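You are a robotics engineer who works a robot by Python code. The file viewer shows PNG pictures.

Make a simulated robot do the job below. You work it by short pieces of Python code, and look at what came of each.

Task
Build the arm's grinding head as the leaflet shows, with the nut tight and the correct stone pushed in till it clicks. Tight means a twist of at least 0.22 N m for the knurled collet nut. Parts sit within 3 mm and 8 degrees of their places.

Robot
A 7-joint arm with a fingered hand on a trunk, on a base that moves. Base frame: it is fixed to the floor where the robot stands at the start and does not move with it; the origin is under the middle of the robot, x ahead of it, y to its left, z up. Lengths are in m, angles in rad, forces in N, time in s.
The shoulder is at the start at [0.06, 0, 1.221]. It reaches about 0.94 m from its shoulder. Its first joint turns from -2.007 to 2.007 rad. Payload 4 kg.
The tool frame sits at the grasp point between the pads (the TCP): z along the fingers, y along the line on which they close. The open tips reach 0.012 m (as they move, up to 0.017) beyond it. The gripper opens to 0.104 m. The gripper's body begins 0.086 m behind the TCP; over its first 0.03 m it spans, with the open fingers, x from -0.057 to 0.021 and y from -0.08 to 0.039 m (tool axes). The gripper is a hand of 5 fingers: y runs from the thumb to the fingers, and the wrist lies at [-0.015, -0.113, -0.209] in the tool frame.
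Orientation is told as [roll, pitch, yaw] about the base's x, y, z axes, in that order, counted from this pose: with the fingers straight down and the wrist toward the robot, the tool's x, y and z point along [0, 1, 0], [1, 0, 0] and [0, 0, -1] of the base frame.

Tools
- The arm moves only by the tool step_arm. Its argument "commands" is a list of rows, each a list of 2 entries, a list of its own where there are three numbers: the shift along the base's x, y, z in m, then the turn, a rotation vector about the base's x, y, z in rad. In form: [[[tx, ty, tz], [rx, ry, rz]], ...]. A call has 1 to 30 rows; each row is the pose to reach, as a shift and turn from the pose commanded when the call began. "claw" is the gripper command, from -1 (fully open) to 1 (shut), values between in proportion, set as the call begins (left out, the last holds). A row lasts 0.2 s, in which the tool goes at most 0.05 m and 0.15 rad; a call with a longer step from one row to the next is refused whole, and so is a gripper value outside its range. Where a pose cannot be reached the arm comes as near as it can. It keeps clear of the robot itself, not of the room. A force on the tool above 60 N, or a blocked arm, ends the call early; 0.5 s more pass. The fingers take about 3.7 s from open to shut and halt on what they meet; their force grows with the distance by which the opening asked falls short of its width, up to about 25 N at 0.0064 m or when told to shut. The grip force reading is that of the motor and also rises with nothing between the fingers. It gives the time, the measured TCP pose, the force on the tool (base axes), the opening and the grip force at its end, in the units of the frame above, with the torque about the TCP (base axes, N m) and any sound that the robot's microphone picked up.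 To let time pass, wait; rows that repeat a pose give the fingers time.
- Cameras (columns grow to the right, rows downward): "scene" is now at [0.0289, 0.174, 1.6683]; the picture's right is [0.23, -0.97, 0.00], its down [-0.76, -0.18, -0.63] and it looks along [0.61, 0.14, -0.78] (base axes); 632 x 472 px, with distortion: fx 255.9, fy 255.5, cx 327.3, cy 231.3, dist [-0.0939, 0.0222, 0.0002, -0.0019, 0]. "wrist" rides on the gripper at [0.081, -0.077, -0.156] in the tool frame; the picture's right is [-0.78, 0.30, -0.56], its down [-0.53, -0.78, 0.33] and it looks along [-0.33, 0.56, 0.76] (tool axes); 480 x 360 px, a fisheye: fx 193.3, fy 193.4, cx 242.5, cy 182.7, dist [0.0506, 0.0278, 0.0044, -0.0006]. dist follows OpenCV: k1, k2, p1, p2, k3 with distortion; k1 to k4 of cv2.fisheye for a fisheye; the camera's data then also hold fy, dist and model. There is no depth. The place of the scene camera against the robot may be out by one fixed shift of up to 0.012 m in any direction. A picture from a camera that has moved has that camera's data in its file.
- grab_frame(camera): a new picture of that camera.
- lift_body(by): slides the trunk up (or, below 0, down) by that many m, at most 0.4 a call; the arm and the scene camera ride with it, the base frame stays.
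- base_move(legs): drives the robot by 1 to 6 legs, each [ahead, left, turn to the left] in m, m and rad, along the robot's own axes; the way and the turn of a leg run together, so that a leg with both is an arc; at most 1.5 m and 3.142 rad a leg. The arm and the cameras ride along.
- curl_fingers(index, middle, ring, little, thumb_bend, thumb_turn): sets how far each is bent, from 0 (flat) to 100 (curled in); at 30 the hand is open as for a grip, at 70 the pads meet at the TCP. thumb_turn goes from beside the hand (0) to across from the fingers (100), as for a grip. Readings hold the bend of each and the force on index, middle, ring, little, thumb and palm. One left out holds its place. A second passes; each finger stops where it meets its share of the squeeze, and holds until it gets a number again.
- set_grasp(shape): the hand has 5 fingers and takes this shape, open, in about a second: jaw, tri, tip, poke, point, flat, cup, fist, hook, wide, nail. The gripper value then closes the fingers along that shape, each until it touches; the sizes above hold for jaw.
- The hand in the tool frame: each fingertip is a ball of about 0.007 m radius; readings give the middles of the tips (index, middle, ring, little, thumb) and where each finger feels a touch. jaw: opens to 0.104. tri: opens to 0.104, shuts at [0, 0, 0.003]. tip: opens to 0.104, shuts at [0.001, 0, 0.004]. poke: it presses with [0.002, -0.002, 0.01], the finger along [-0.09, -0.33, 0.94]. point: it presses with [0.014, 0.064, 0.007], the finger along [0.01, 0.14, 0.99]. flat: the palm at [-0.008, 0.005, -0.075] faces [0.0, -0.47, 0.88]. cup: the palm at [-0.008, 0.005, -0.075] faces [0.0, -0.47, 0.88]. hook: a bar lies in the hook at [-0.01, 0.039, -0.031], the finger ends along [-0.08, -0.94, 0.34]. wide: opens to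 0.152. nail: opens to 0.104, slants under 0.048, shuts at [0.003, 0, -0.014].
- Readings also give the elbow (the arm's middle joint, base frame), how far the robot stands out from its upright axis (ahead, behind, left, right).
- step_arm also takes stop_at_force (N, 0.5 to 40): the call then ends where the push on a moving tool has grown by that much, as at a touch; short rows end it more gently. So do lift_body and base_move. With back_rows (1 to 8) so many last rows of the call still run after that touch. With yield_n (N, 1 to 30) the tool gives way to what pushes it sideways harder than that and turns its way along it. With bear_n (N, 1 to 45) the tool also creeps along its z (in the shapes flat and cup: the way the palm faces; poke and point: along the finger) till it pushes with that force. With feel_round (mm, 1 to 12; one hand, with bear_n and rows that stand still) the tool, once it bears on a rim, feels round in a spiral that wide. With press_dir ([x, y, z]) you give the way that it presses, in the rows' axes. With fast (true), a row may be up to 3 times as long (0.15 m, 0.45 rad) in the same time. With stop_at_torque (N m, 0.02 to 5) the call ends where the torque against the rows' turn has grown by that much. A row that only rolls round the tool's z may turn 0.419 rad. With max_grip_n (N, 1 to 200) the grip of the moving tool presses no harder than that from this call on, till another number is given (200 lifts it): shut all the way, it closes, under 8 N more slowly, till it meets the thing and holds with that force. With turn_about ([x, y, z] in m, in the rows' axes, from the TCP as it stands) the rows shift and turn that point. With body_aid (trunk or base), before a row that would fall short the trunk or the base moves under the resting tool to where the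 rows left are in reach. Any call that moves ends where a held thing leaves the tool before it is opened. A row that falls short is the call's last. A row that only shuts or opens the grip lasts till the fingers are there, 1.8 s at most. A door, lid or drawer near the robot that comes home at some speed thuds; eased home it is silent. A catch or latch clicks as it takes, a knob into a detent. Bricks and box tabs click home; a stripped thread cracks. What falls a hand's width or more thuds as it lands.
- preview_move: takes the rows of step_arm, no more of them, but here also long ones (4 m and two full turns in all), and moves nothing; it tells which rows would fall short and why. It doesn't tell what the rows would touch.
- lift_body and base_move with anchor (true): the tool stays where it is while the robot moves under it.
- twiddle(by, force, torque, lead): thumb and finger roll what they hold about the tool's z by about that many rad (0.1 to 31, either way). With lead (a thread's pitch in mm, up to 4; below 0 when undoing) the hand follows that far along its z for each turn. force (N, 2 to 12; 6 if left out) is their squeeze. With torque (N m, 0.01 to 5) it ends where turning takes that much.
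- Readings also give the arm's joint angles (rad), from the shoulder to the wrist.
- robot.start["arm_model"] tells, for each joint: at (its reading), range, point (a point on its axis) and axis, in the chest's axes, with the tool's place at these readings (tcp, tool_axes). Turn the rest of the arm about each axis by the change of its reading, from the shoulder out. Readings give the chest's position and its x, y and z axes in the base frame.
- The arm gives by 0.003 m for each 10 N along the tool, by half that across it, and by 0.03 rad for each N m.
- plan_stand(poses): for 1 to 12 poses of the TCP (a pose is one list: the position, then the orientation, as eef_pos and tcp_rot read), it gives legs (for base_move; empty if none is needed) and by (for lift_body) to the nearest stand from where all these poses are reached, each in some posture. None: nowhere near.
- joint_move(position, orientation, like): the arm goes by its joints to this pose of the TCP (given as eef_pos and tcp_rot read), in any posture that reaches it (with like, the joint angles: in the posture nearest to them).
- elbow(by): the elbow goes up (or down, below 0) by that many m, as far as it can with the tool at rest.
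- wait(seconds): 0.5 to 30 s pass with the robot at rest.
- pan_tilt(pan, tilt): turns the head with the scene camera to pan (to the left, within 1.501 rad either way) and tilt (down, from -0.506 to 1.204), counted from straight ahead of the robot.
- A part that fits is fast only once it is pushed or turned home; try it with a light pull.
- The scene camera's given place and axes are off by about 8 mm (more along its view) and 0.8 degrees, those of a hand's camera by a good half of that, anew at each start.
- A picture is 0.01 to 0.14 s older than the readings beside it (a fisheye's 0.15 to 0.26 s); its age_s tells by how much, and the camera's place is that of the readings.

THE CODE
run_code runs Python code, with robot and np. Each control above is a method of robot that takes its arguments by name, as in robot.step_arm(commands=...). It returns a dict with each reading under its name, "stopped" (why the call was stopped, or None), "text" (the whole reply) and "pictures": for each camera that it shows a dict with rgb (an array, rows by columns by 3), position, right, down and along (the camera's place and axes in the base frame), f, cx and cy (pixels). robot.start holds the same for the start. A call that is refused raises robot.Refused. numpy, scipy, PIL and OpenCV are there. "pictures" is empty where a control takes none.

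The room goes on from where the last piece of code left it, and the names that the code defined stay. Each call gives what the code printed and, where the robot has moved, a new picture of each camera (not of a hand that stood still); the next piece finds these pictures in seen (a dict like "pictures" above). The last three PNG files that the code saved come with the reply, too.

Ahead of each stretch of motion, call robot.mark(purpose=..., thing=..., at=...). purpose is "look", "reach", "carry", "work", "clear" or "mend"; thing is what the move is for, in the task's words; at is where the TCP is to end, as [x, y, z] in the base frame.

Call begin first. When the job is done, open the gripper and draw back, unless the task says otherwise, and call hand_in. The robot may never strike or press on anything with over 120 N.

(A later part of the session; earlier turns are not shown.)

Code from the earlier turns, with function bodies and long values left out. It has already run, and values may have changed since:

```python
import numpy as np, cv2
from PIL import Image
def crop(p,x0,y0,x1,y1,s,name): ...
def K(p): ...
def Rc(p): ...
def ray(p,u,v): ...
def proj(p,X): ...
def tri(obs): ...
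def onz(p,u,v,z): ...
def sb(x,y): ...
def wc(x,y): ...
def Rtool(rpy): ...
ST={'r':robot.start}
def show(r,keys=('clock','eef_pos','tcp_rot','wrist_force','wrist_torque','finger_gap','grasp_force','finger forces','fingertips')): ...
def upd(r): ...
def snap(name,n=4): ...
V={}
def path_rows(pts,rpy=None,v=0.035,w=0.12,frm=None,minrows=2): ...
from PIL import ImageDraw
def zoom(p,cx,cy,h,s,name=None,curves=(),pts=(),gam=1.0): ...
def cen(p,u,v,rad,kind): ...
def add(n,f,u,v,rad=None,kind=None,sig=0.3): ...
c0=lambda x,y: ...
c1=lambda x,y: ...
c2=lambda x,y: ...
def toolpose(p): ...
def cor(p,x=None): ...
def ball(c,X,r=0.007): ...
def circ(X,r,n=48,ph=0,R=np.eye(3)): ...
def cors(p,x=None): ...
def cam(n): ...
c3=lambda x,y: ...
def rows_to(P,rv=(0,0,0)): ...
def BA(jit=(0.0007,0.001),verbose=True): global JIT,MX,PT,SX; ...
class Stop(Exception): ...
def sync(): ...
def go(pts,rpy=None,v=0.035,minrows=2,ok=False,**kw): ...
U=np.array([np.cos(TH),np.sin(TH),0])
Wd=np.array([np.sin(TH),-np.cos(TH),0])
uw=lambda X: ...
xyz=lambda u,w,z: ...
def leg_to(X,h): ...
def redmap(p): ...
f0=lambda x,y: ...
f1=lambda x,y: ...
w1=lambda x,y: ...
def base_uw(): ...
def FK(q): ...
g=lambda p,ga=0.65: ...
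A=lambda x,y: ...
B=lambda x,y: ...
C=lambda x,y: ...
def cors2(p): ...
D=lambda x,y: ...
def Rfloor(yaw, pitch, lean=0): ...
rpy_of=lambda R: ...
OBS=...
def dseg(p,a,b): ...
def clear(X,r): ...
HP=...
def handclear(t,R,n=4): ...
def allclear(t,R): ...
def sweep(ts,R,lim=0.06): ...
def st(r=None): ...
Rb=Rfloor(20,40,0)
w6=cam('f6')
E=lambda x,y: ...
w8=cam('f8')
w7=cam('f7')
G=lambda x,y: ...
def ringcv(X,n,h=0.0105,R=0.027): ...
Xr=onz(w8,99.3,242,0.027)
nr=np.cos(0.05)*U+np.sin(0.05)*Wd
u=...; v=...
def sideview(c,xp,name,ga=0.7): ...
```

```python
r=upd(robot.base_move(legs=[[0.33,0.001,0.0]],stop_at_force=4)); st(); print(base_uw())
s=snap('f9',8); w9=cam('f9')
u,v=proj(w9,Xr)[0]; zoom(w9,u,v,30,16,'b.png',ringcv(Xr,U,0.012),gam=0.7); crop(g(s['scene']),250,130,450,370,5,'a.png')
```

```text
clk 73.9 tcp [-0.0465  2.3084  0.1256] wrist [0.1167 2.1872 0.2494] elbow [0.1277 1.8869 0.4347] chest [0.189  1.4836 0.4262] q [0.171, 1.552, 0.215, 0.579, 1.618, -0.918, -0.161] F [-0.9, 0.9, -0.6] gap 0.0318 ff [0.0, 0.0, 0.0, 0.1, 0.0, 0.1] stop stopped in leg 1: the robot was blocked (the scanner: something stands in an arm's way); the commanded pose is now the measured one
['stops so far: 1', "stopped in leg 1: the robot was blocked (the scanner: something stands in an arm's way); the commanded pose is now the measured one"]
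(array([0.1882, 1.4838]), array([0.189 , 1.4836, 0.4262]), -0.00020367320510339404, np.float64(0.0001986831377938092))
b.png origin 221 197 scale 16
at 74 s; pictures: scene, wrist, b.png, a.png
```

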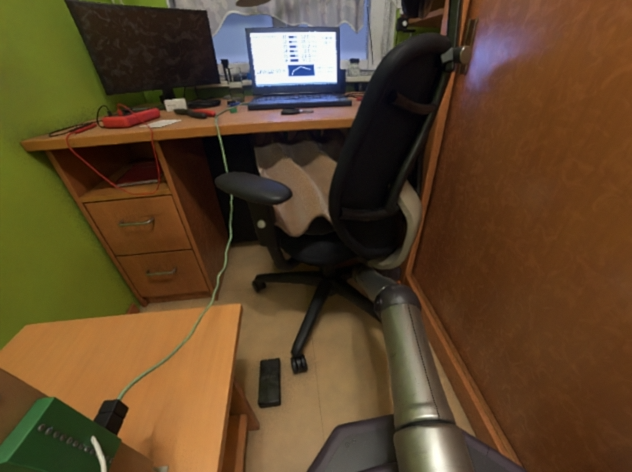

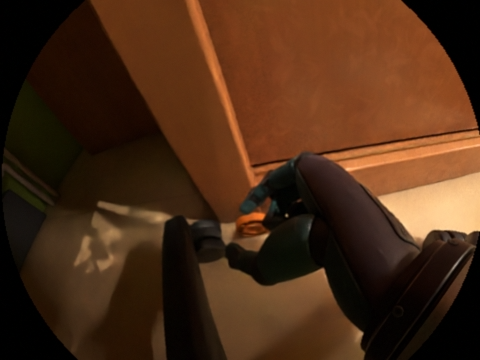

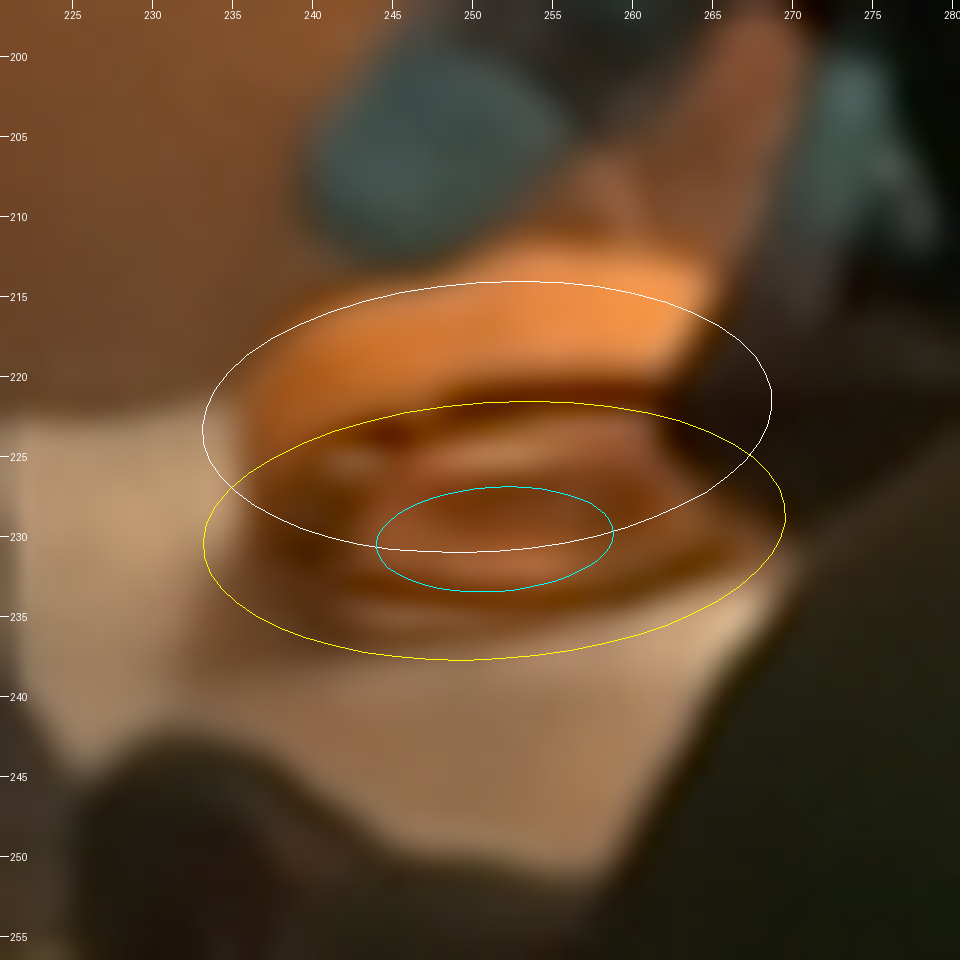

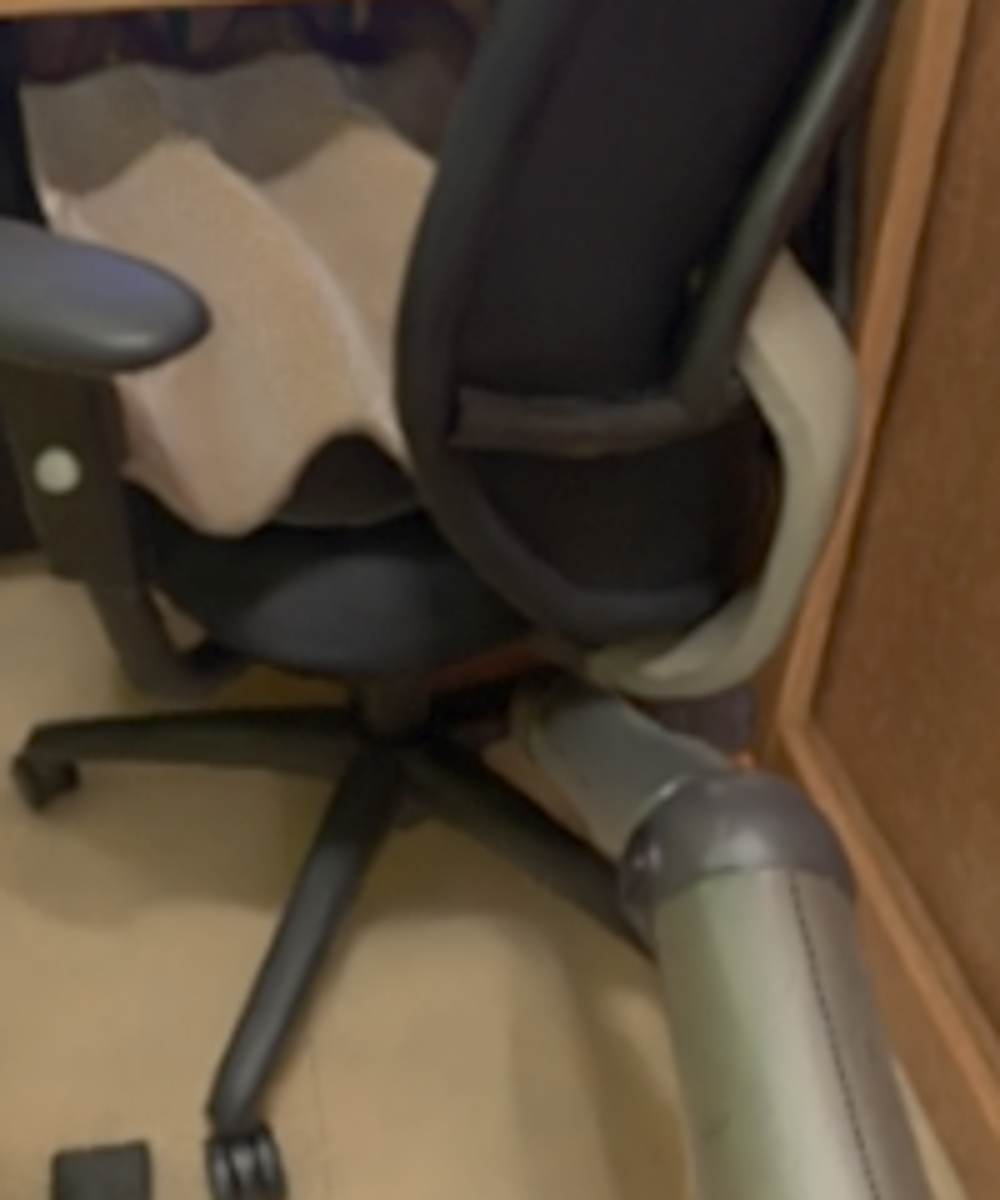

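```python
print(uw(onz(w9,253.3,224.3,0.027)),[uw(onz(w9,u,v,0)) for u,v in [(222,223),(234,222),(400,189.5),(470,176.5)]])
r=upd(robot.elbow(by=-0.1)); st()
```

```text
[-0.1013  2.3128  0.027 ] [array([-0.1267,  2.3721,  0.    ]), array([-0.1254,  2.3503,  0.    ]), array([-0.1284,  2.0464,  0.    ]), array([-0.1196,  1.8679,  0.    ])]
clk 76.2 tcp [-0.0457  2.3079  0.1273] wrist [0.1182 2.1872 0.2508] elbow [0.0516 1.852  0.3379] chest [0.1889 1.4835 0.4265] q [0.407, 1.831, 1.524, 0.578, 0.389, -1.229, -0.386] F [-0.2, 0.0, 0.1] gap 0.0318 ff [0.0, 0.1, 0.1, 0.0, 0.1, 0.0] stop None
['stops so far: 1']
at 76 s; pictures: scene, wrist
```

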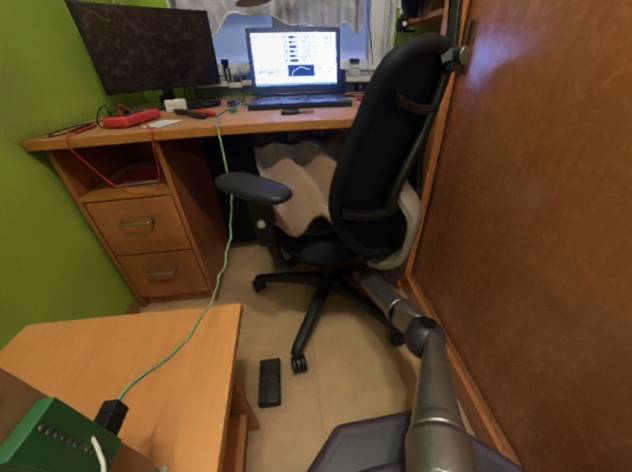

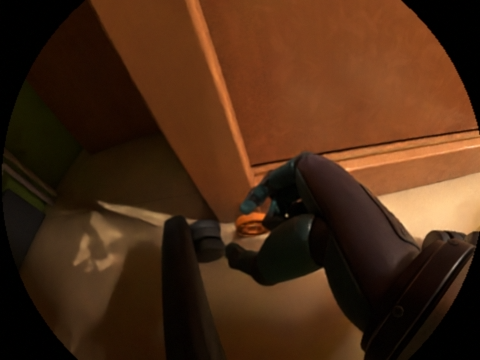

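```python
HP.update({'itip':((0.001,0.026,0.004),.007),'ipip':((0.006,0.036,-0.034),.01),'imcp':((0.01,0.028,-0.075),.013),'tbase':((0,-0.035,-0.07),.02),'ttip':((0,-0.026,0.003),.008),'lpip':((-0.048,0.02,-0.045),.01),'mpip':((-0.01,0.02,-0.035),.01)})
OBS['nearleg']=((0.015,2.05,0.08),(0.228,2.29,0.135),0.022); OBS['farleg']=((-0.086,2.43,0.08),(0.228,2.29,0.135),0.022)
Xr=xyz(-0.1013,2.3128,0.027)
for ang in [(8,62,19),(8,68,19),(5,70,20),(12,60,16)]:
    R=Rfloor(*ang); itip=xyz(-0.116,2.3128-0.006,0.027+0.012); t=itip-R@[0.001,0.026,0.004]; wr=uw(t+R@[-0.015,-0.113,-0.209])
    print(ang,'tcp',uw(t),'thumb',uw(t+R@[0,-0.026,0.003]),'wrist',wr,'base',wr[1]-0.06-np.sqrt(0.675**2-(0.189-wr[0])**2-(0.426-wr[2])**2),sweep([t],R,0.05),[(k,round(uw(t+R@np.array(HP[k][0]))[0]-HP[k][1],4)) for k in('itip','ipip','imcp')])
```

```text
(8, 62, 19) tcp [-0.0905  2.3117  0.0344] thumb [-0.0679  2.3202  0.0244] wrist [0.095  2.2482 0.1694] base 1.5709755638306038 {'nearleg': (0.026, 'wrist'), 'farleg': (0.039, 'cam'), 'castFar': (0.033, 'ttip'), 'ward': (-0.003, 'itip'), 'floor': (0.016, 'ttip')} [('itip', np.float64(-0.123)), ('ipip', np.float64(-0.1212)), ('imcp', np.float64(-0.1016))]
(8, 68, 19) tcp [-0.0905  2.3112  0.0343] thumb [-0.0677  2.3187  0.0238] wrist [0.093  2.2621 0.1778] base 1.5818070975365988 {'nearleg': (0.038, 'wrist'), 'farleg': (0.034, 'cam'), 'castFar': (0.034, 'ttip'), 'ward': (-0.003, 'itip'), 'floor': (0.016, 'ttip')} [('itip', np.float64(-0.123)), ('ipip', np.float64(-0.1217)), ('imcp', np.float64(-0.1026))]
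(5, 70, 20) tcp [-0.0904  2.3099  0.0338] thumb [-0.0674  2.3159  0.0228] wrist [0.0926 2.2576 0.1769] base 1.5776451222224115 {'nearleg': (0.036, 'wrist'), 'farleg': (0.03, 'cam'), 'castFar': (0.037, 'ttip'), 'ward': (-0.003, 'itip'), 'floor': (0.015, 'ttip')} [('itip', np.float64(-0.123)), ('ipip', np.float64(-0.1217)), ('imcp', np.float64(-0.1025))]
(12, 60, 16) tcp [-0.0906  2.313   0.0356] thumb [-0.068   2.3229  0.0269] wrist [0.0923 2.2518 0.1751] base 1.5726871032222363 {'nearleg': (0.033, 'wrist'), 'farleg': (0.042, 'wrist'), 'castFar': (0.03, 'ttip'), 'ward': (-0.003, 'itip'), 'floor': (0.019, 'ttip')} [('itip', np.float64(-0.123)), ('ipip', np.float64(-0.122)), ('imcp', np.float64(-0.1032))]
at 76 s; pictures: none, as the robot has not moved
```

```python
sync(); Rg=Rfloor(8,66,19)
print(sweep([xyz(-0.068,w,0.09) for w in np.arange(2.225,2.32,0.02)],Rg))
r=go(xyz(-0.068,2.222,0.09),rpy_of(Rg),claw=0.29,stop_at_force=4); st()
if uw(np.array(r['elbow']))[2]<0.37:
    r=upd(robot.base_move(legs=[[0.085,0.0,0.0]],stop_at_force=4)); st()
s=snap('f10',8); c=cam('f10')
u,v=proj(c,Xr)[0]; zoom(c,u,v,40,12,'b.png',ringcv(Xr,U,0.012),gam=0.7)
```

```text
{'nearleg': (0.041, 'heel'), 'bar': (0.056, 'wrist'), 'ward': (0.02, 'itip'), 'col': (0.038, 'wrist'), 'farleg': (0.053, 'tip2'), 'castFar': (0.058, 'ttip')}
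clk 80.7 tcp [-0.0661  2.2196  0.0899] wrist [0.1182 2.1654 0.2305] elbow [0.0324 1.8413 0.3382] chest [0.1889 1.4835 0.4265] q [0.476, 1.833, 1.412, 0.702, 0.492, -1.522, -0.75] F [0.2, 0.0, -0.7] gap 0.0377 ff [0.1, 0.1, 0.0, 0.0, 0.1, 0.0] stop None
['stops so far: 1']
clk 83.0 tcp [-0.067   2.3061  0.0902] wrist [0.1173 2.2518 0.2308] elbow [0.0327 1.9306 0.3365] chest [0.1889 1.5697 0.4276] q [0.478, 1.833, 1.412, 0.707, 0.492, -1.525, -0.749] F [0.4, 0.0, 1.0] gap 0.0377 ff [0.0, 0.0, 0.0, 0.1, 0.0, 0.0] stop None
['stops so far: 1']
b.png origin 184 194 scale 12
at 83 s; pictures: scene, wrist, b.png
```

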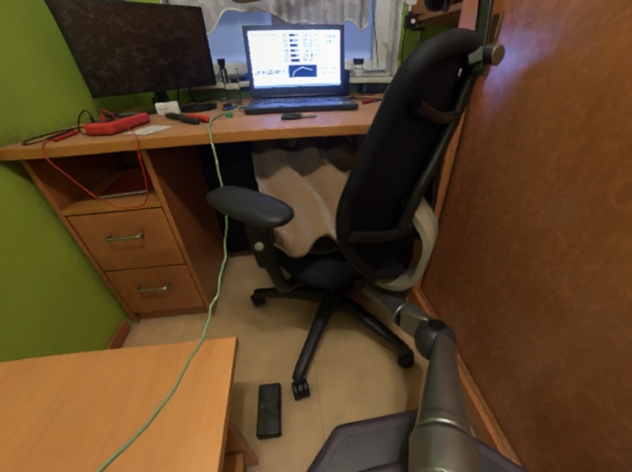

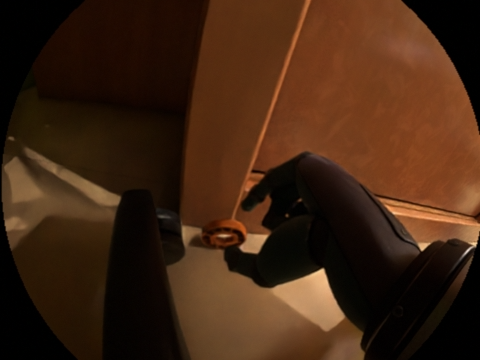

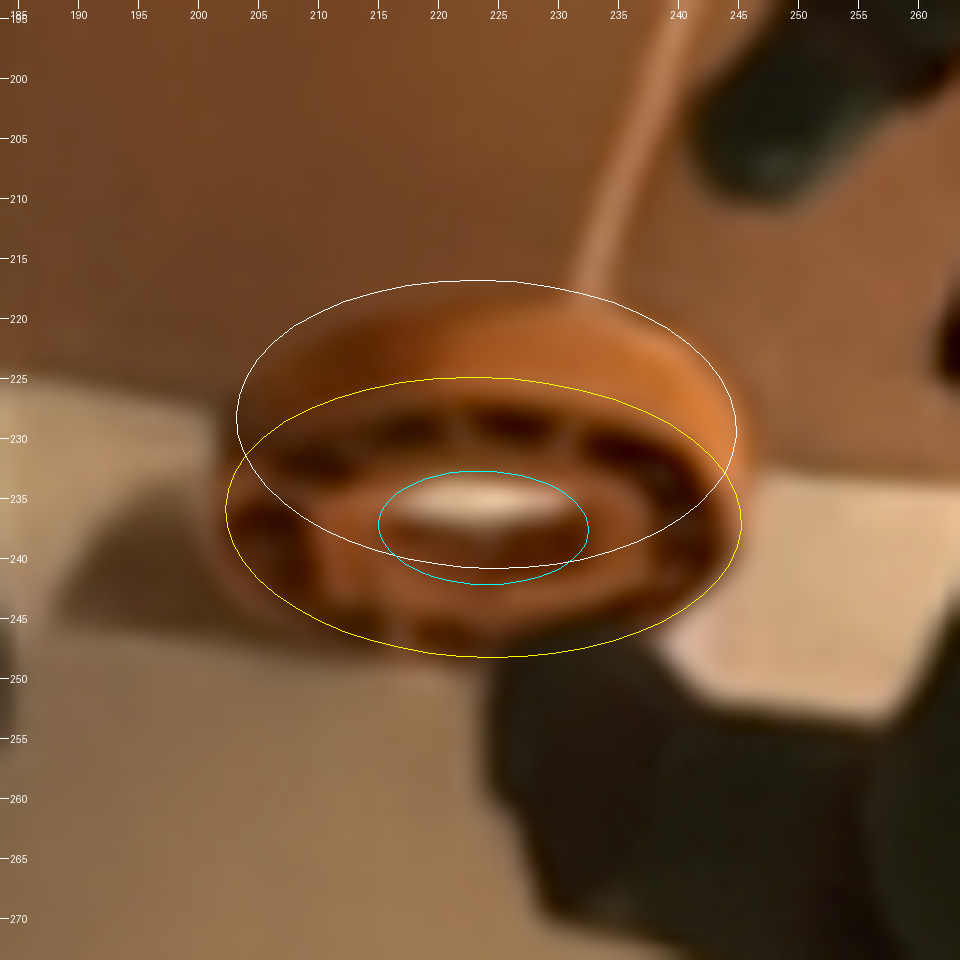

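```python
Xr=onz(c,223.6,234.0,0.028); print(uw(Xr),[uw(onz(c,u,v,0)) for u,v in [(185,224.7),(200,227),(248,232.7),(262,234.3)]],uw(c['t']))
zoom(c,224,234,30,16,'b.png',ringcv(Xr,U+0.01*Wd,0.012,0.028),gam=0.7)
print(ST['r']['fingertips']); print(uw(c['Rt']@[0.0005,0.025,0.004]),uw(c['Rt']@[0,-0.0255,0.003]),uw(c['Rt'].T))
```

```text
[-0.1001  2.3134  0.028 ] [array([-0.1256,  2.3654,  0.    ]), array([-0.1256,  2.3436,  0.    ]), array([-0.1266,  2.2718, -0.    ]), array([-0.1264,  2.2495,  0.    ])] [-0.0684  2.3073  0.091 ]
b.png origin 194 204 scale 16
[[-0.0001, 0.0268, 0.0033], [-0.0089, -0.0037, -0.0472], [-0.0249, -0.0069, -0.0553], [-0.037, -0.0078, -0.0618], [0.0005, -0.0266, 0.0027]]
[-0.0245 -0.0048  0.0042] [ 0.0222  0.0078 -0.0102] [[-0.1285  0.9037  0.4084]
 [-0.9167 -0.2654  0.2989]
 [-0.3785  0.3359 -0.8625]]
at 83 s; pictures: b.png
```

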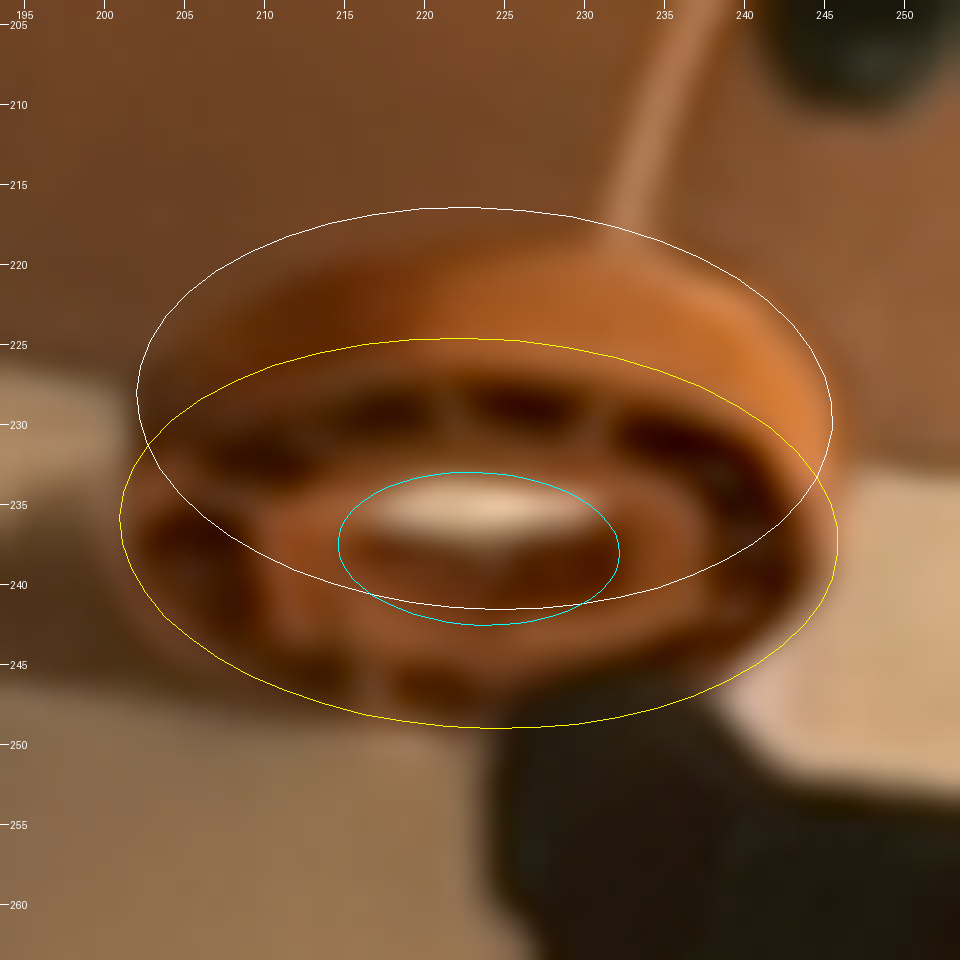

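```python
sync()
r=go(xyz(-0.089,2.312,0.066),rpy_of(Rg),v=0.004,stop_at_force=2.5,ok=True); st()
s=snap('f11',8); c=cam('f11'); print(uw(c['t']))
u,v=proj(c,Xr)[0]; zoom(c,u,v,40,12,'b.png',ringcv(Xr,U,0.011,0.0275),gam=0.6)
```

```text
clk 85.8 tcp [-0.0872  2.3103  0.0649] wrist [0.0973 2.2561 0.2052] elbow [0.0445 1.9311 0.3217] chest [0.189  1.5695 0.4276] q [0.442, 1.868, 1.401, 0.569, 0.494, -1.424, -0.763] F [1.5, 0.9, 0.1] gap 0.0371 ff [2.1, 0.0, 0.1, 0.1, 0.0, 0.0] stop None
['stops so far: 1']
[-0.0882  2.3116  0.0661]
b.png origin 191 197 scale 12
at 86 s; pictures: scene, wrist, b.png
```

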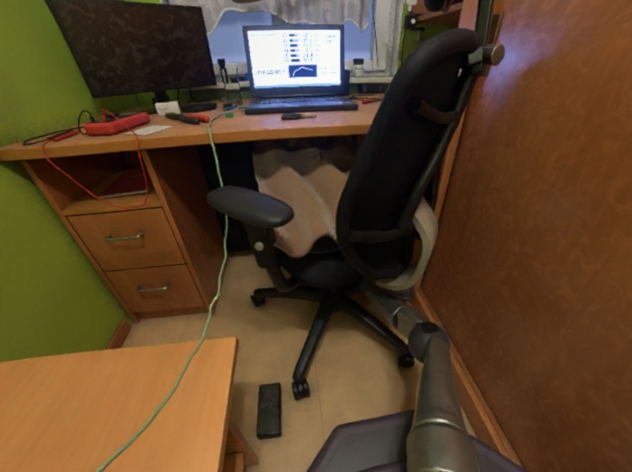

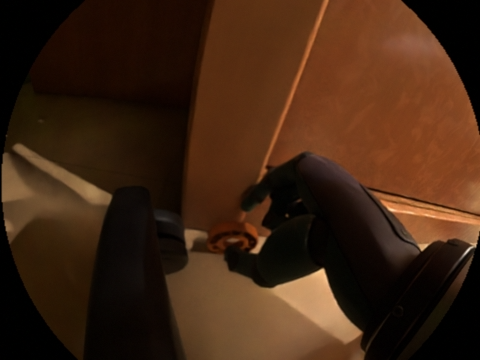

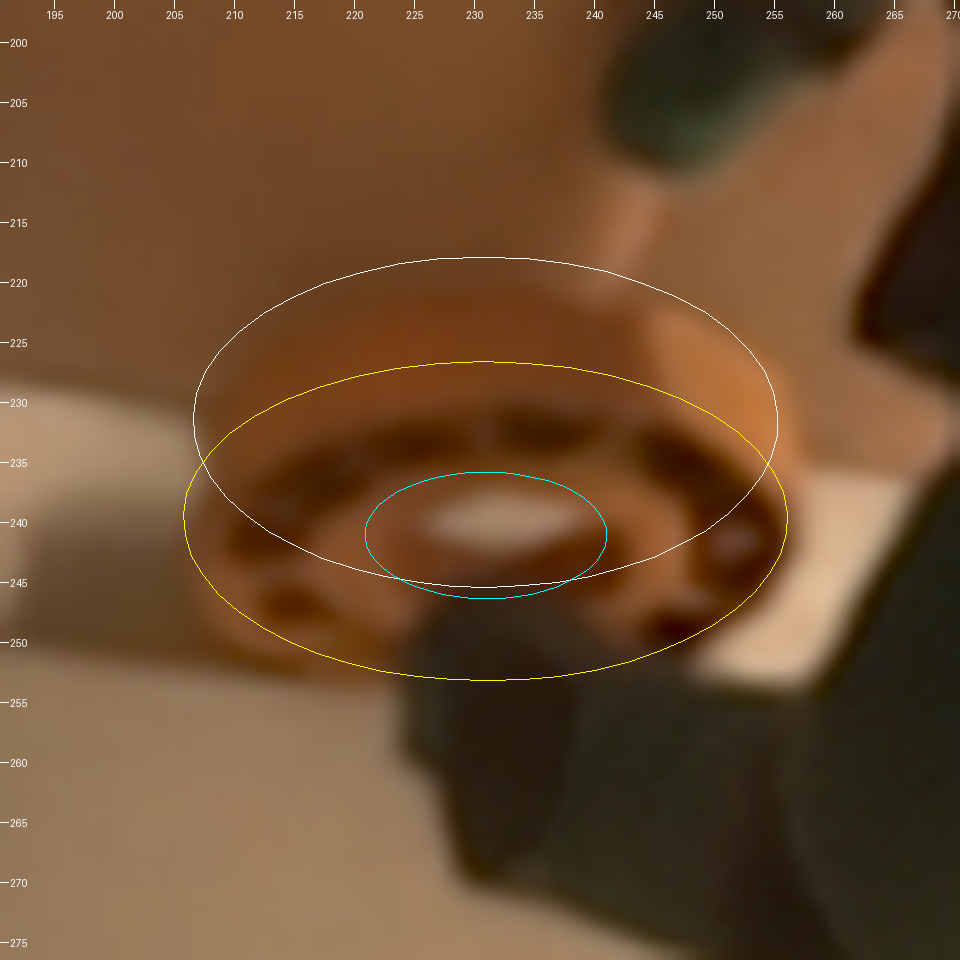

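```python
print([l for l in r['text'].split('\n') if l.startswith('touch') or l.startswith('fingertips')])
r=go([xyz(-0.0873,2.3115,0.062),xyz(-0.0873,2.3108,0.0435)],rpy_of(Rg),v=0.004,stop_at_force=2.5,ok=True); st()
print([l for l in r['text'].split('\n') if l.startswith('touch') or l.startswith('fingertips')])
s=snap('f12',8); c=cam('f12'); print(uw(c['t']))
Xr=xyz(-0.0975,2.312,0.0275)
u,v=proj(c,Xr)[0]; zoom(c,u,v,40,12,'b.png',ringcv(Xr,U,0.011,0.0275),gam=0.55)
```

```text
['fingertips: [[0.0002, 0.0248, 0.0038], [-0.0089, -0.0037, -0.0472], [-0.0249, -0.0069, -0.0553], [-0.037, -0.0078, -0.0618], [0.0005, -0.0266, 0.0027]]', 'touch: [[0.0017, 0.0394, -0.0108], -, -, -, -]']
clk 88.0 tcp [-0.0875  2.3116  0.0429] wrist [0.0968 2.2574 0.1835] elbow [0.0579 1.9321 0.3116] chest [0.189  1.5695 0.4276] q [0.403, 1.902, 1.393, 0.494, 0.494, -1.379, -0.749] F [0.4, -0.7, -0.3] gap 0.0381 ff [0.1, 0.0, 0.0, 0.0, 0.1, 0.0] stop None
['stops so far: 1']
['fingertips: [[0.0002, 0.0248, 0.0038], [-0.0089, -0.0037, -0.0472], [-0.0249, -0.0069, -0.0553], [-0.037, -0.0078, -0.0618], [0.0005, -0.0266, 0.0027]]']
[-0.0868  2.3117  0.042 ]
b.png origin 197 186 scale 12
at 88 s; pictures: scene, wrist, b.png
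```

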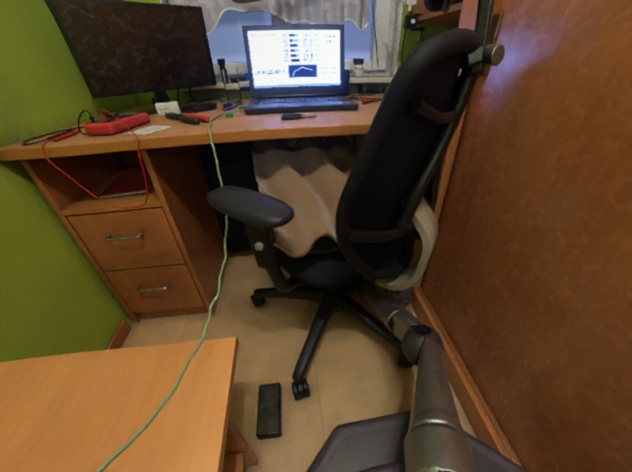

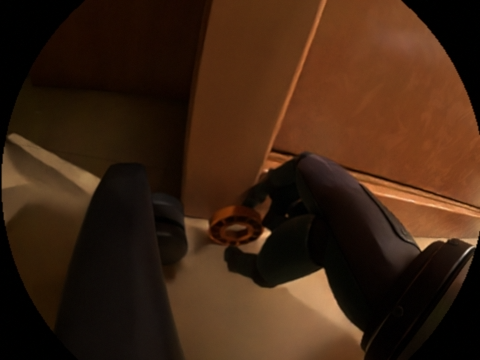

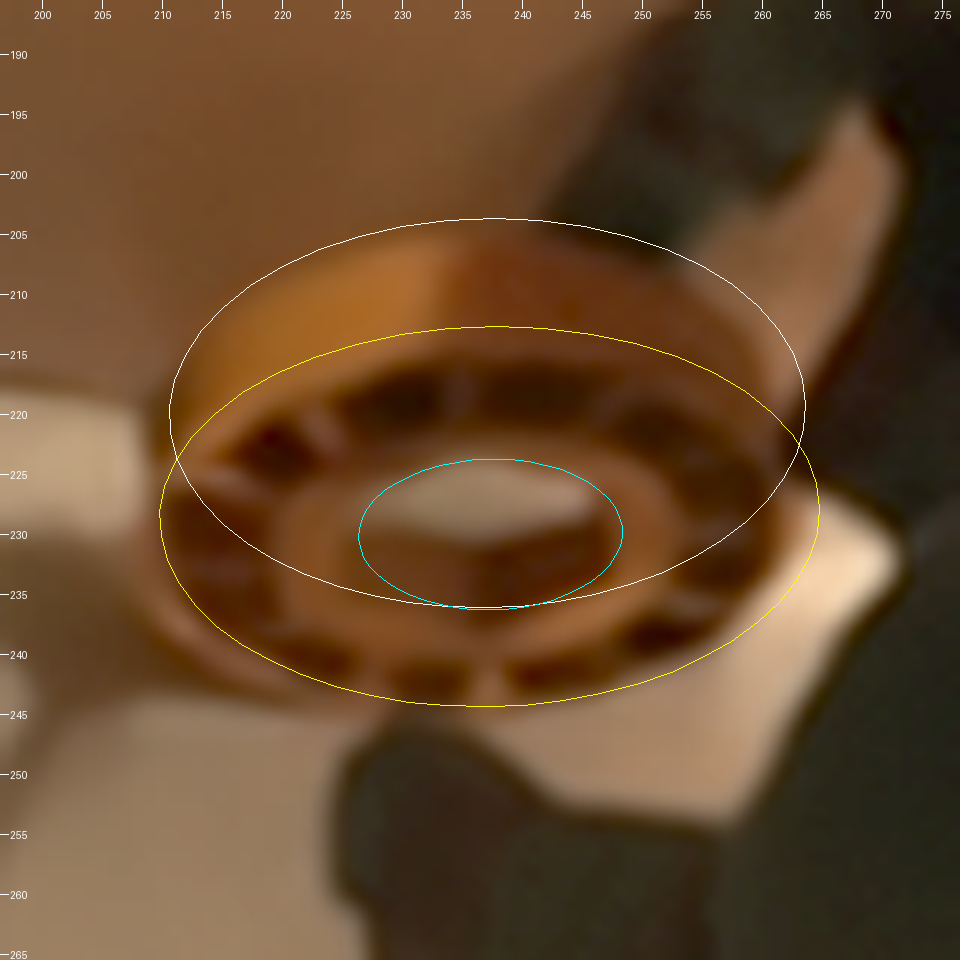

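```python
def tch(r=None):
    r=r or ST['r']; print([l for l in r['text'].split('\n') if l.startswith('touch') or l.startswith('fingertips')],r['grasp_force'],r['wrist_torque'])
r=go(xyz(-0.0858,2.3095,0.0468),claw=1,max_grip_n=12,minrows=5,ok=True); st(); tch()
s=snap('f13',8); c=cam('f13'); print(uw(c['t']))
zoom(c,237,228,40,12,'b.png',gam=0.55)
```

```text
clk 91.3 tcp [-0.0861  2.3101  0.0456] wrist [0.0982 2.2558 0.1862] elbow [0.0549 1.9306 0.3147] chest [0.189  1.5695 0.4276] q [0.417, 1.897, 1.391, 0.525, 0.494, -1.395, -0.744] F [0.1, -0.7, -0.2] gap 0.0051 ff [6.0, 0.0, 0.1, 0.1, 5.9, 0.0] stop None
['stops so far: 1']
['fingertips: [[0.0019, 0.0016, 0.0038], [-0.009, -0.0021, -0.0574], [-0.0254, -0.0052, -0.0637], [-0.0366, -0.0064, -0.068], [0.0007, -0.0181, 0.004]]', 'touch: [[0.0025, -0.0017, 0.001], -, -, -, [0.0014, -0.0117, 0.0016]]'] 5.3 [0.0, -0.03, 0.01]
[-0.0855  2.3094  0.046 ]
b.png origin 197 188 scale 12
at 91 s; pictures: scene, wrist, b.png
```

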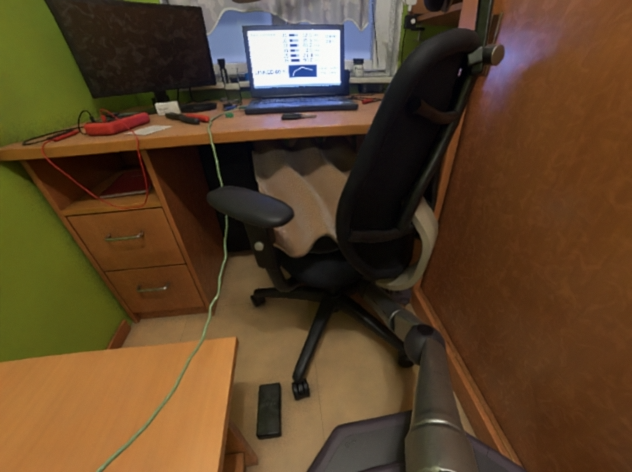

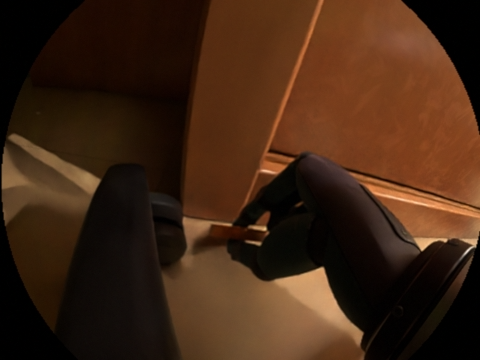

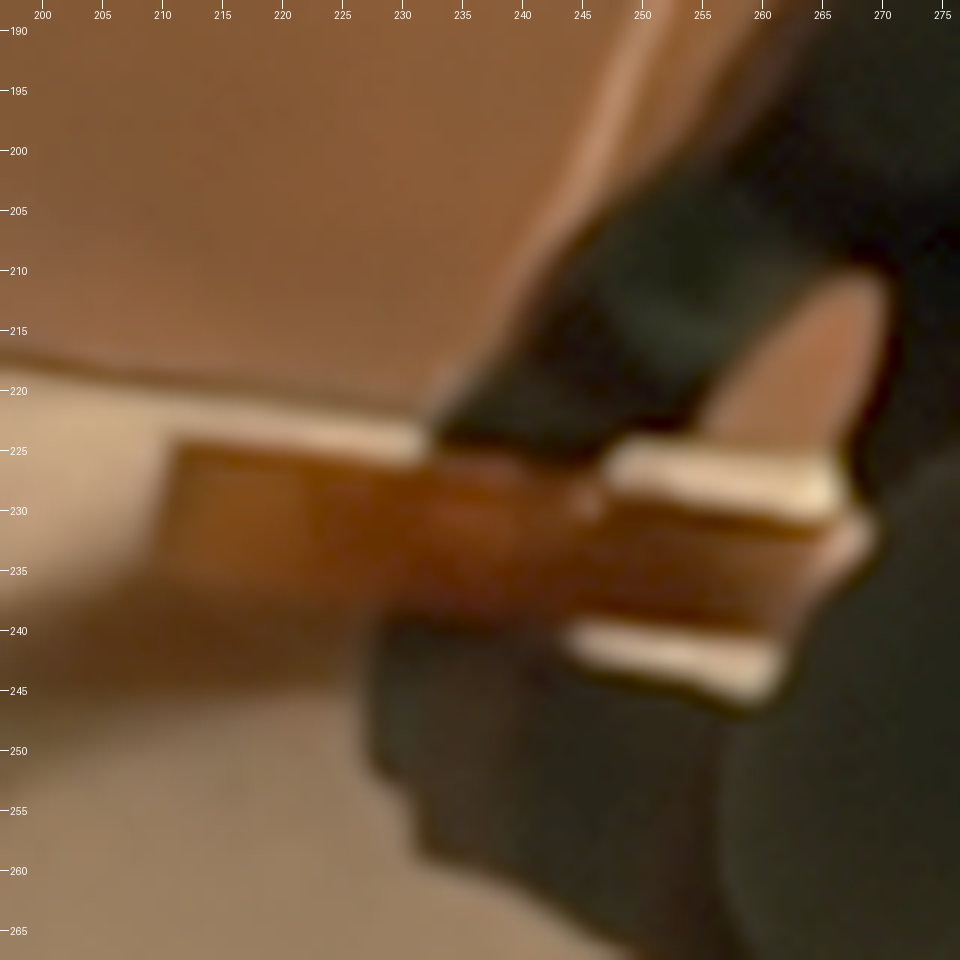

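```python
o,d1=ray(c,209.8,230); _,d2=ray(c,263.5,235.8); n=np.cross(d1,d2); n/=np.linalg.norm(n); dm=(d1+d2)/np.linalg.norm(d1+d2); half=np.arccos(d1@d2)/2
print('normal uw',uw(n),'tool',c['Rt'].T@n)
for R_ in(0.027,0.0275,0.028):
    X=o+dm*R_/np.sin(half); print(R_,uw(X),'tool',c['Rt'].T@(X-c['t']),'lowest',X[2]-R_*np.sqrt(1-n[2]**2)-0.005*abs(n[2]))
zc=0.0275*np.sqrt(1-n[2]**2)+0.005*abs(n[2]); X=o+dm*(zc-o[2])/dm[2]; print('on floor',uw(X),c['Rt'].T@(X-c['t']))
r=upd(robot.wait(seconds=0.5)); st(); tch(); print(r['bend'])
```

```text
normal uw [ 0.8222 -0.0111 -0.569 ] tool [-0.3479 -0.9208  0.1765]
0.027 [-0.089   2.3098  0.0288] tool [-0.0062 -0.002   0.0163] lowest 0.003775547595235836
0.0275 [-0.091   2.3091  0.0259] tool [-0.0078 -0.0008  0.0193] lowest 0.00042897300415816516
0.028 [-0.0931  2.3084  0.023 ] tool [-0.0094  0.0004  0.0224] lowest -0.002917601586919478
on floor [-0.0913  2.309   0.0255] [-0.008  -0.0006  0.0198]
clk 91.9 tcp [-0.0861  2.3101  0.0456] wrist [0.0982 2.2558 0.1862] elbow [0.0549 1.9306 0.3147] chest [0.189  1.5695 0.4276] q [0.417, 1.897, 1.391, 0.525, 0.494, -1.395, -0.744] F [-0.3, -0.3, 0.1] gap 0.0051 ff [6.0, 0.0, 0.1, 0.0, 5.8, 0.1] stop None
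['stops so far: 1']
['fingertips: [[0.0019, 0.0016, 0.0038], [-0.009, -0.0021, -0.0574], [-0.0247, -0.0052, -0.0646], [-0.0368, -0.0064, -0.0704], [0.0007, -0.0181, 0.004]]', 'touch: [[0.0021, -0.001, 0.0008], -, -, -, [0.0013, -0.0117, 0.0016]]'] 5.5 [-0.01, -0.01, 0.01]
[71.0, 100.0, 100.0, 100.0, 63.0, 100.0]
at 92 s; pictures: scene, wrist
```

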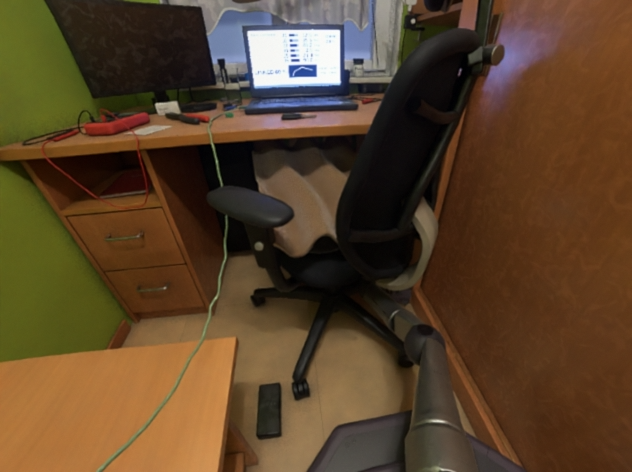

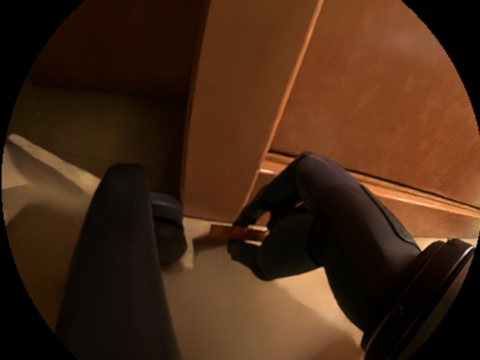

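```python
r=go(xyz(-0.074,2.307,0.072),v=0.006); st(); tch()
s=snap('f14',4); c=cam('f14')
zoom(c,237,228,40,12,'b.png',gam=0.55)
```

```text
clk 93.6 tcp [-0.0722  2.3058  0.0712] wrist [0.1121 2.2515 0.2118] elbow [0.0398 1.93   0.3292] chest [0.189  1.5695 0.4276] q [0.461, 1.855, 1.388, 0.651, 0.503, -1.478, -0.735] F [0.1, -0.1, -0.4] gap 0.0032 ff [5.5, 0.0, 0.0, 0.1, 5.8, 0.0] stop None
['stops so far: 1']
['fingertips: [[0.0013, 0.002, 0.0042], [-0.009, -0.0021, -0.0574], [-0.0247, -0.0052, -0.0646], [-0.0368, -0.0064, -0.0704], [-0.0003, -0.0174, 0.003]]', 'touch: [[0.0025, -0.0013, 0.0016], -, -, -, [0.0025, -0.0122, 0.0025]]'] 6.1 [0.0, 0.02, 0.03]
b.png origin 197 188 scale 12
at 94 s; pictures: scene, wrist, b.png
```

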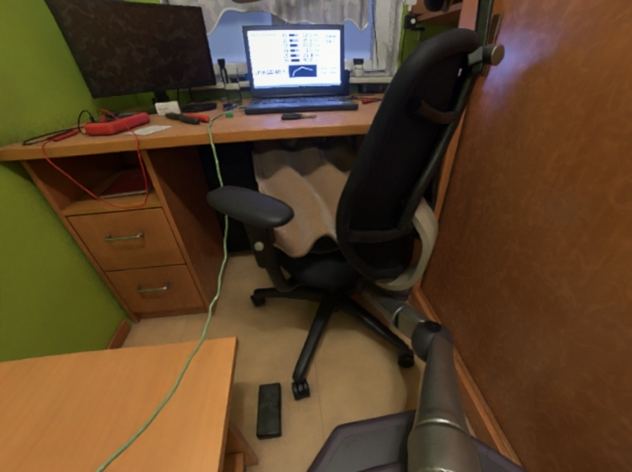

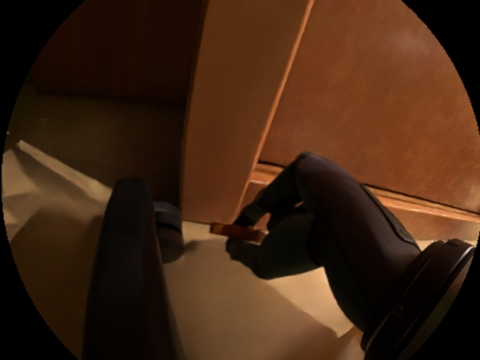

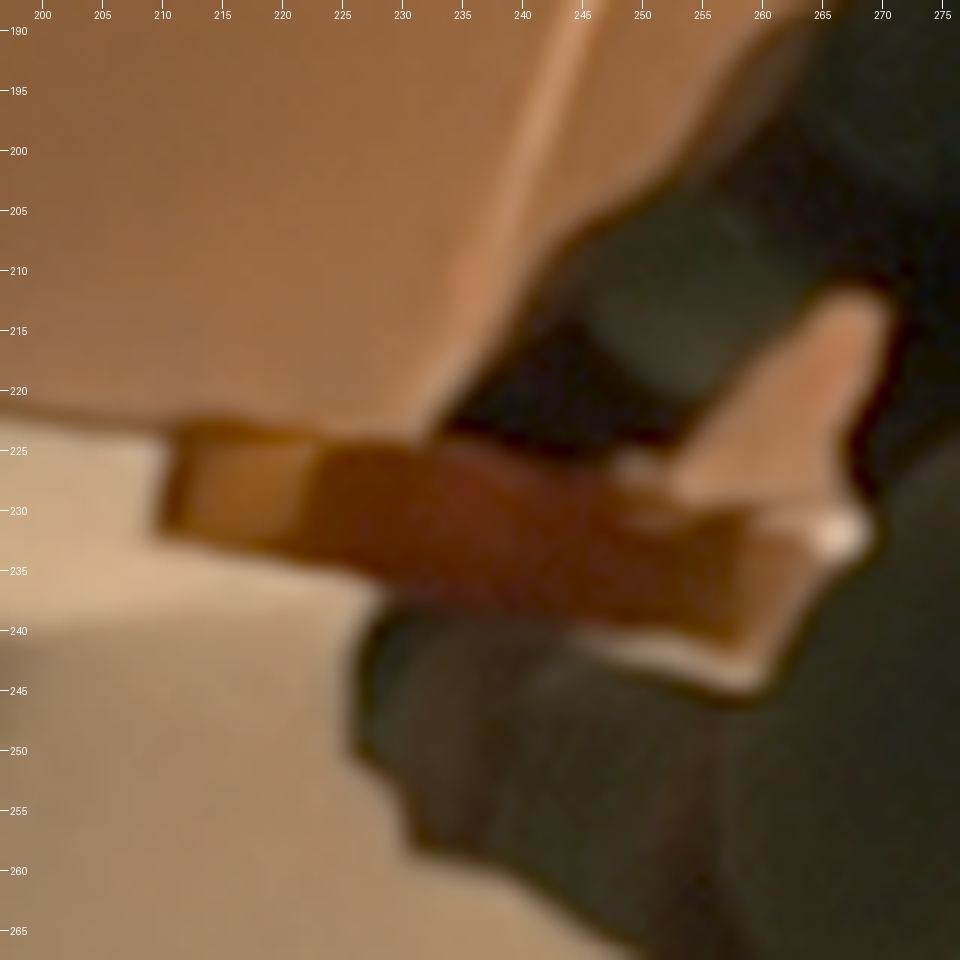

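```python
def held(r=None,f=2.0):
    r=r or ST['r']
    if r['finger forces'][4]<f or r['stopped']: st(); raise Stop('grip or stop')
robot.mark(purpose='mend',thing='orange fan ring, back to the spindle',at=[0.588,0.346,1.0])
r=go(xyz(-0.066,2.307,0.092),v=0.008); held()
r=upd(robot.base_move(legs=[[-0.12,0.0,0.0]],stop_at_force=4)); st(); held(); sync()
r=go(xyz(-0.048,2.272,0.13),rpy_of(Rb),v=0.015,stop_at_force=4); st(); tch(); held()
s=snap('f15',4); c=cam('f15')
zoom(c,237,228,40,12,'b.png',gam=0.55)
```

```text
clk 97.7 tcp [-0.0657  2.187   0.0915] wrist [0.1186 2.1328 0.2321] elbow [0.0348 1.8077 0.3404] chest [0.1888 1.4495 0.4268] q [0.475, 1.822, 1.391, 0.707, 0.515, -1.525, -0.742] F [-0.7, 0.0, 0.0] gap 0.0032 ff [5.6, 0.1, 0.1, 0.1, 5.8, 0.1] stop None
['stops so far: 1']
clk 101.9 tcp [-0.0469  2.27    0.1303] wrist [0.1173 2.1486 0.2528] elbow [0.0454 1.8168 0.3436] chest [0.1888 1.4498 0.4268] q [0.429, 1.808, 1.456, 0.62, 0.44, -1.239, -0.354] F [0.6, 0.5, -0.8] gap 0.004 ff [6.9, 0.1, 0.0, 0.0, 7.4, 0.0] stop None
['stops so far: 1']
['fingertips: [[0.0021, 0.0016, 0.0036], [-0.0075, -0.0022, -0.0576], [-0.0245, -0.0042, -0.0637], [-0.0377, -0.0065, -0.0712], [0.0002, -0.0157, 0.0024]]', 'touch: [[0.0028, -0.0008, 0.0006], -, -, -, [0.0021, -0.0111, 0.0022]]'] 7.6 [-0.01, 0.0, -0.01]
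b.png origin 197 188 scale 12
at 102 s; pictures: scene, wrist, b.png
```

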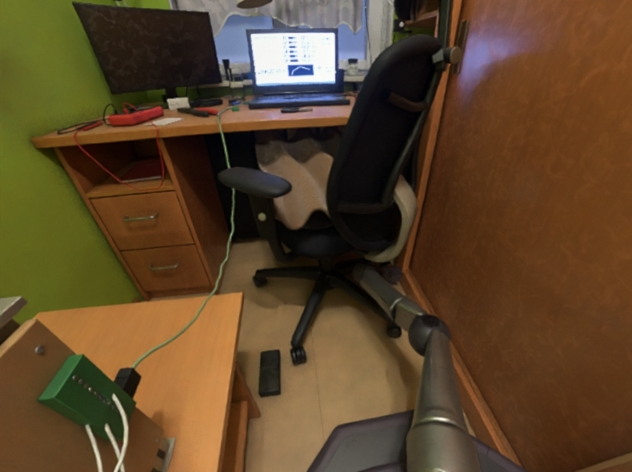

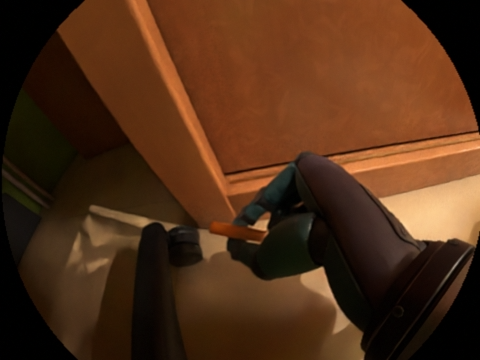

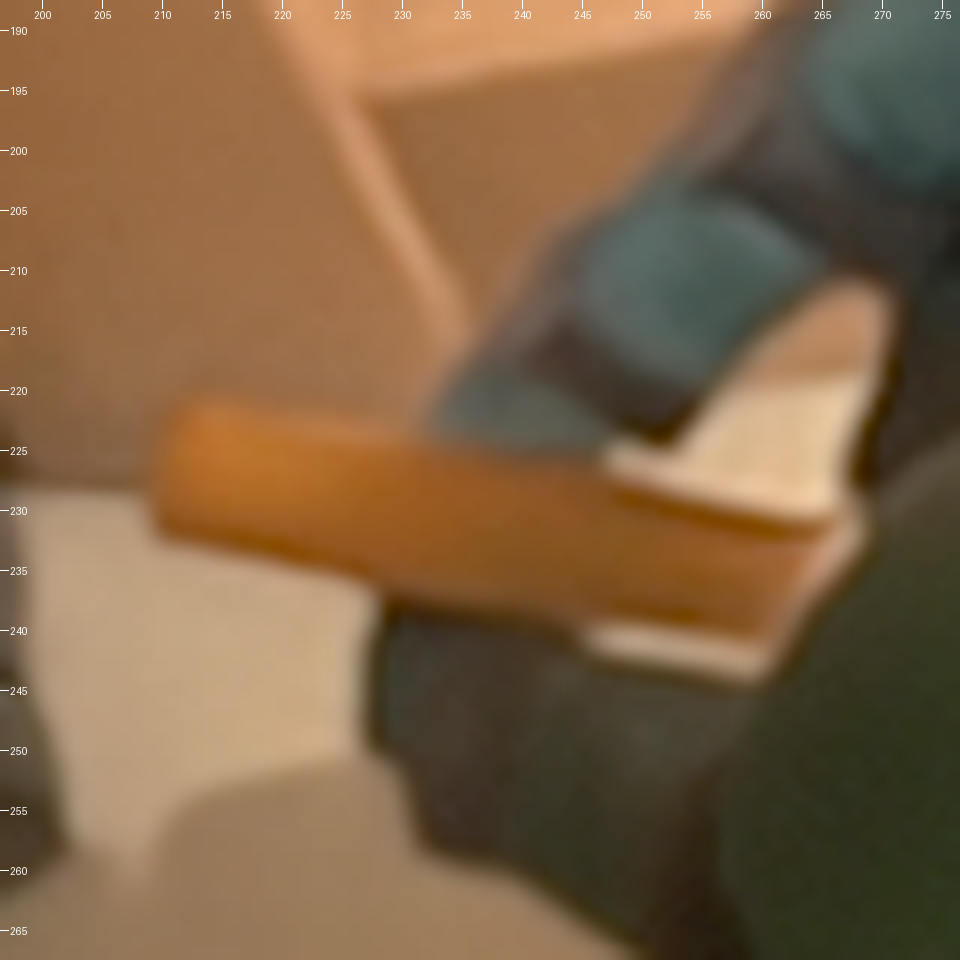

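```python
r=upd(robot.base_move(legs=[[-0.5,0.0,0.0]],stop_at_force=4)); st(); tch(); print(base_uw())
s=snap('f16',4); c=cam('f16')
zoom(c,237,228,40,12,'b.png',gam=0.55)
```

```text
clk 112.2 tcp [-0.0475  1.7744  0.13  ] wrist [0.1169 1.6534 0.2525] elbow [0.0469 1.3212 0.3451] chest [0.1887 0.9525 0.4267] q [0.431, 1.808, 1.456, 0.621, 0.44, -1.239, -0.353] F [0.0, -0.4, 0.9] gap 0.004 ff [7.0, 0.0, 0.1, 0.0, 7.4, 0.0] stop None
['stops so far: 1']
['fingertips: [[0.0021, 0.0016, 0.0036], [-0.0075, -0.0022, -0.0576], [-0.0245, -0.0042, -0.0637], [-0.0377, -0.0065, -0.0712], [0.0002, -0.0157, 0.0024]]', 'touch: [[0.0035, -0.0013, -0.0001], -, -, -, [0.0024, -0.0107, 0.0018]]'] 7.6 [0.0, 0.03, 0.04]
(array([0.1904, 0.9534]), array([0.1887, 0.9525, 0.4267]), -0.001203673205103506, np.float64(-0.0005075153178308867))
b.png origin 197 188 scale 12
at 112 s; pictures: scene, wrist, b.png
```

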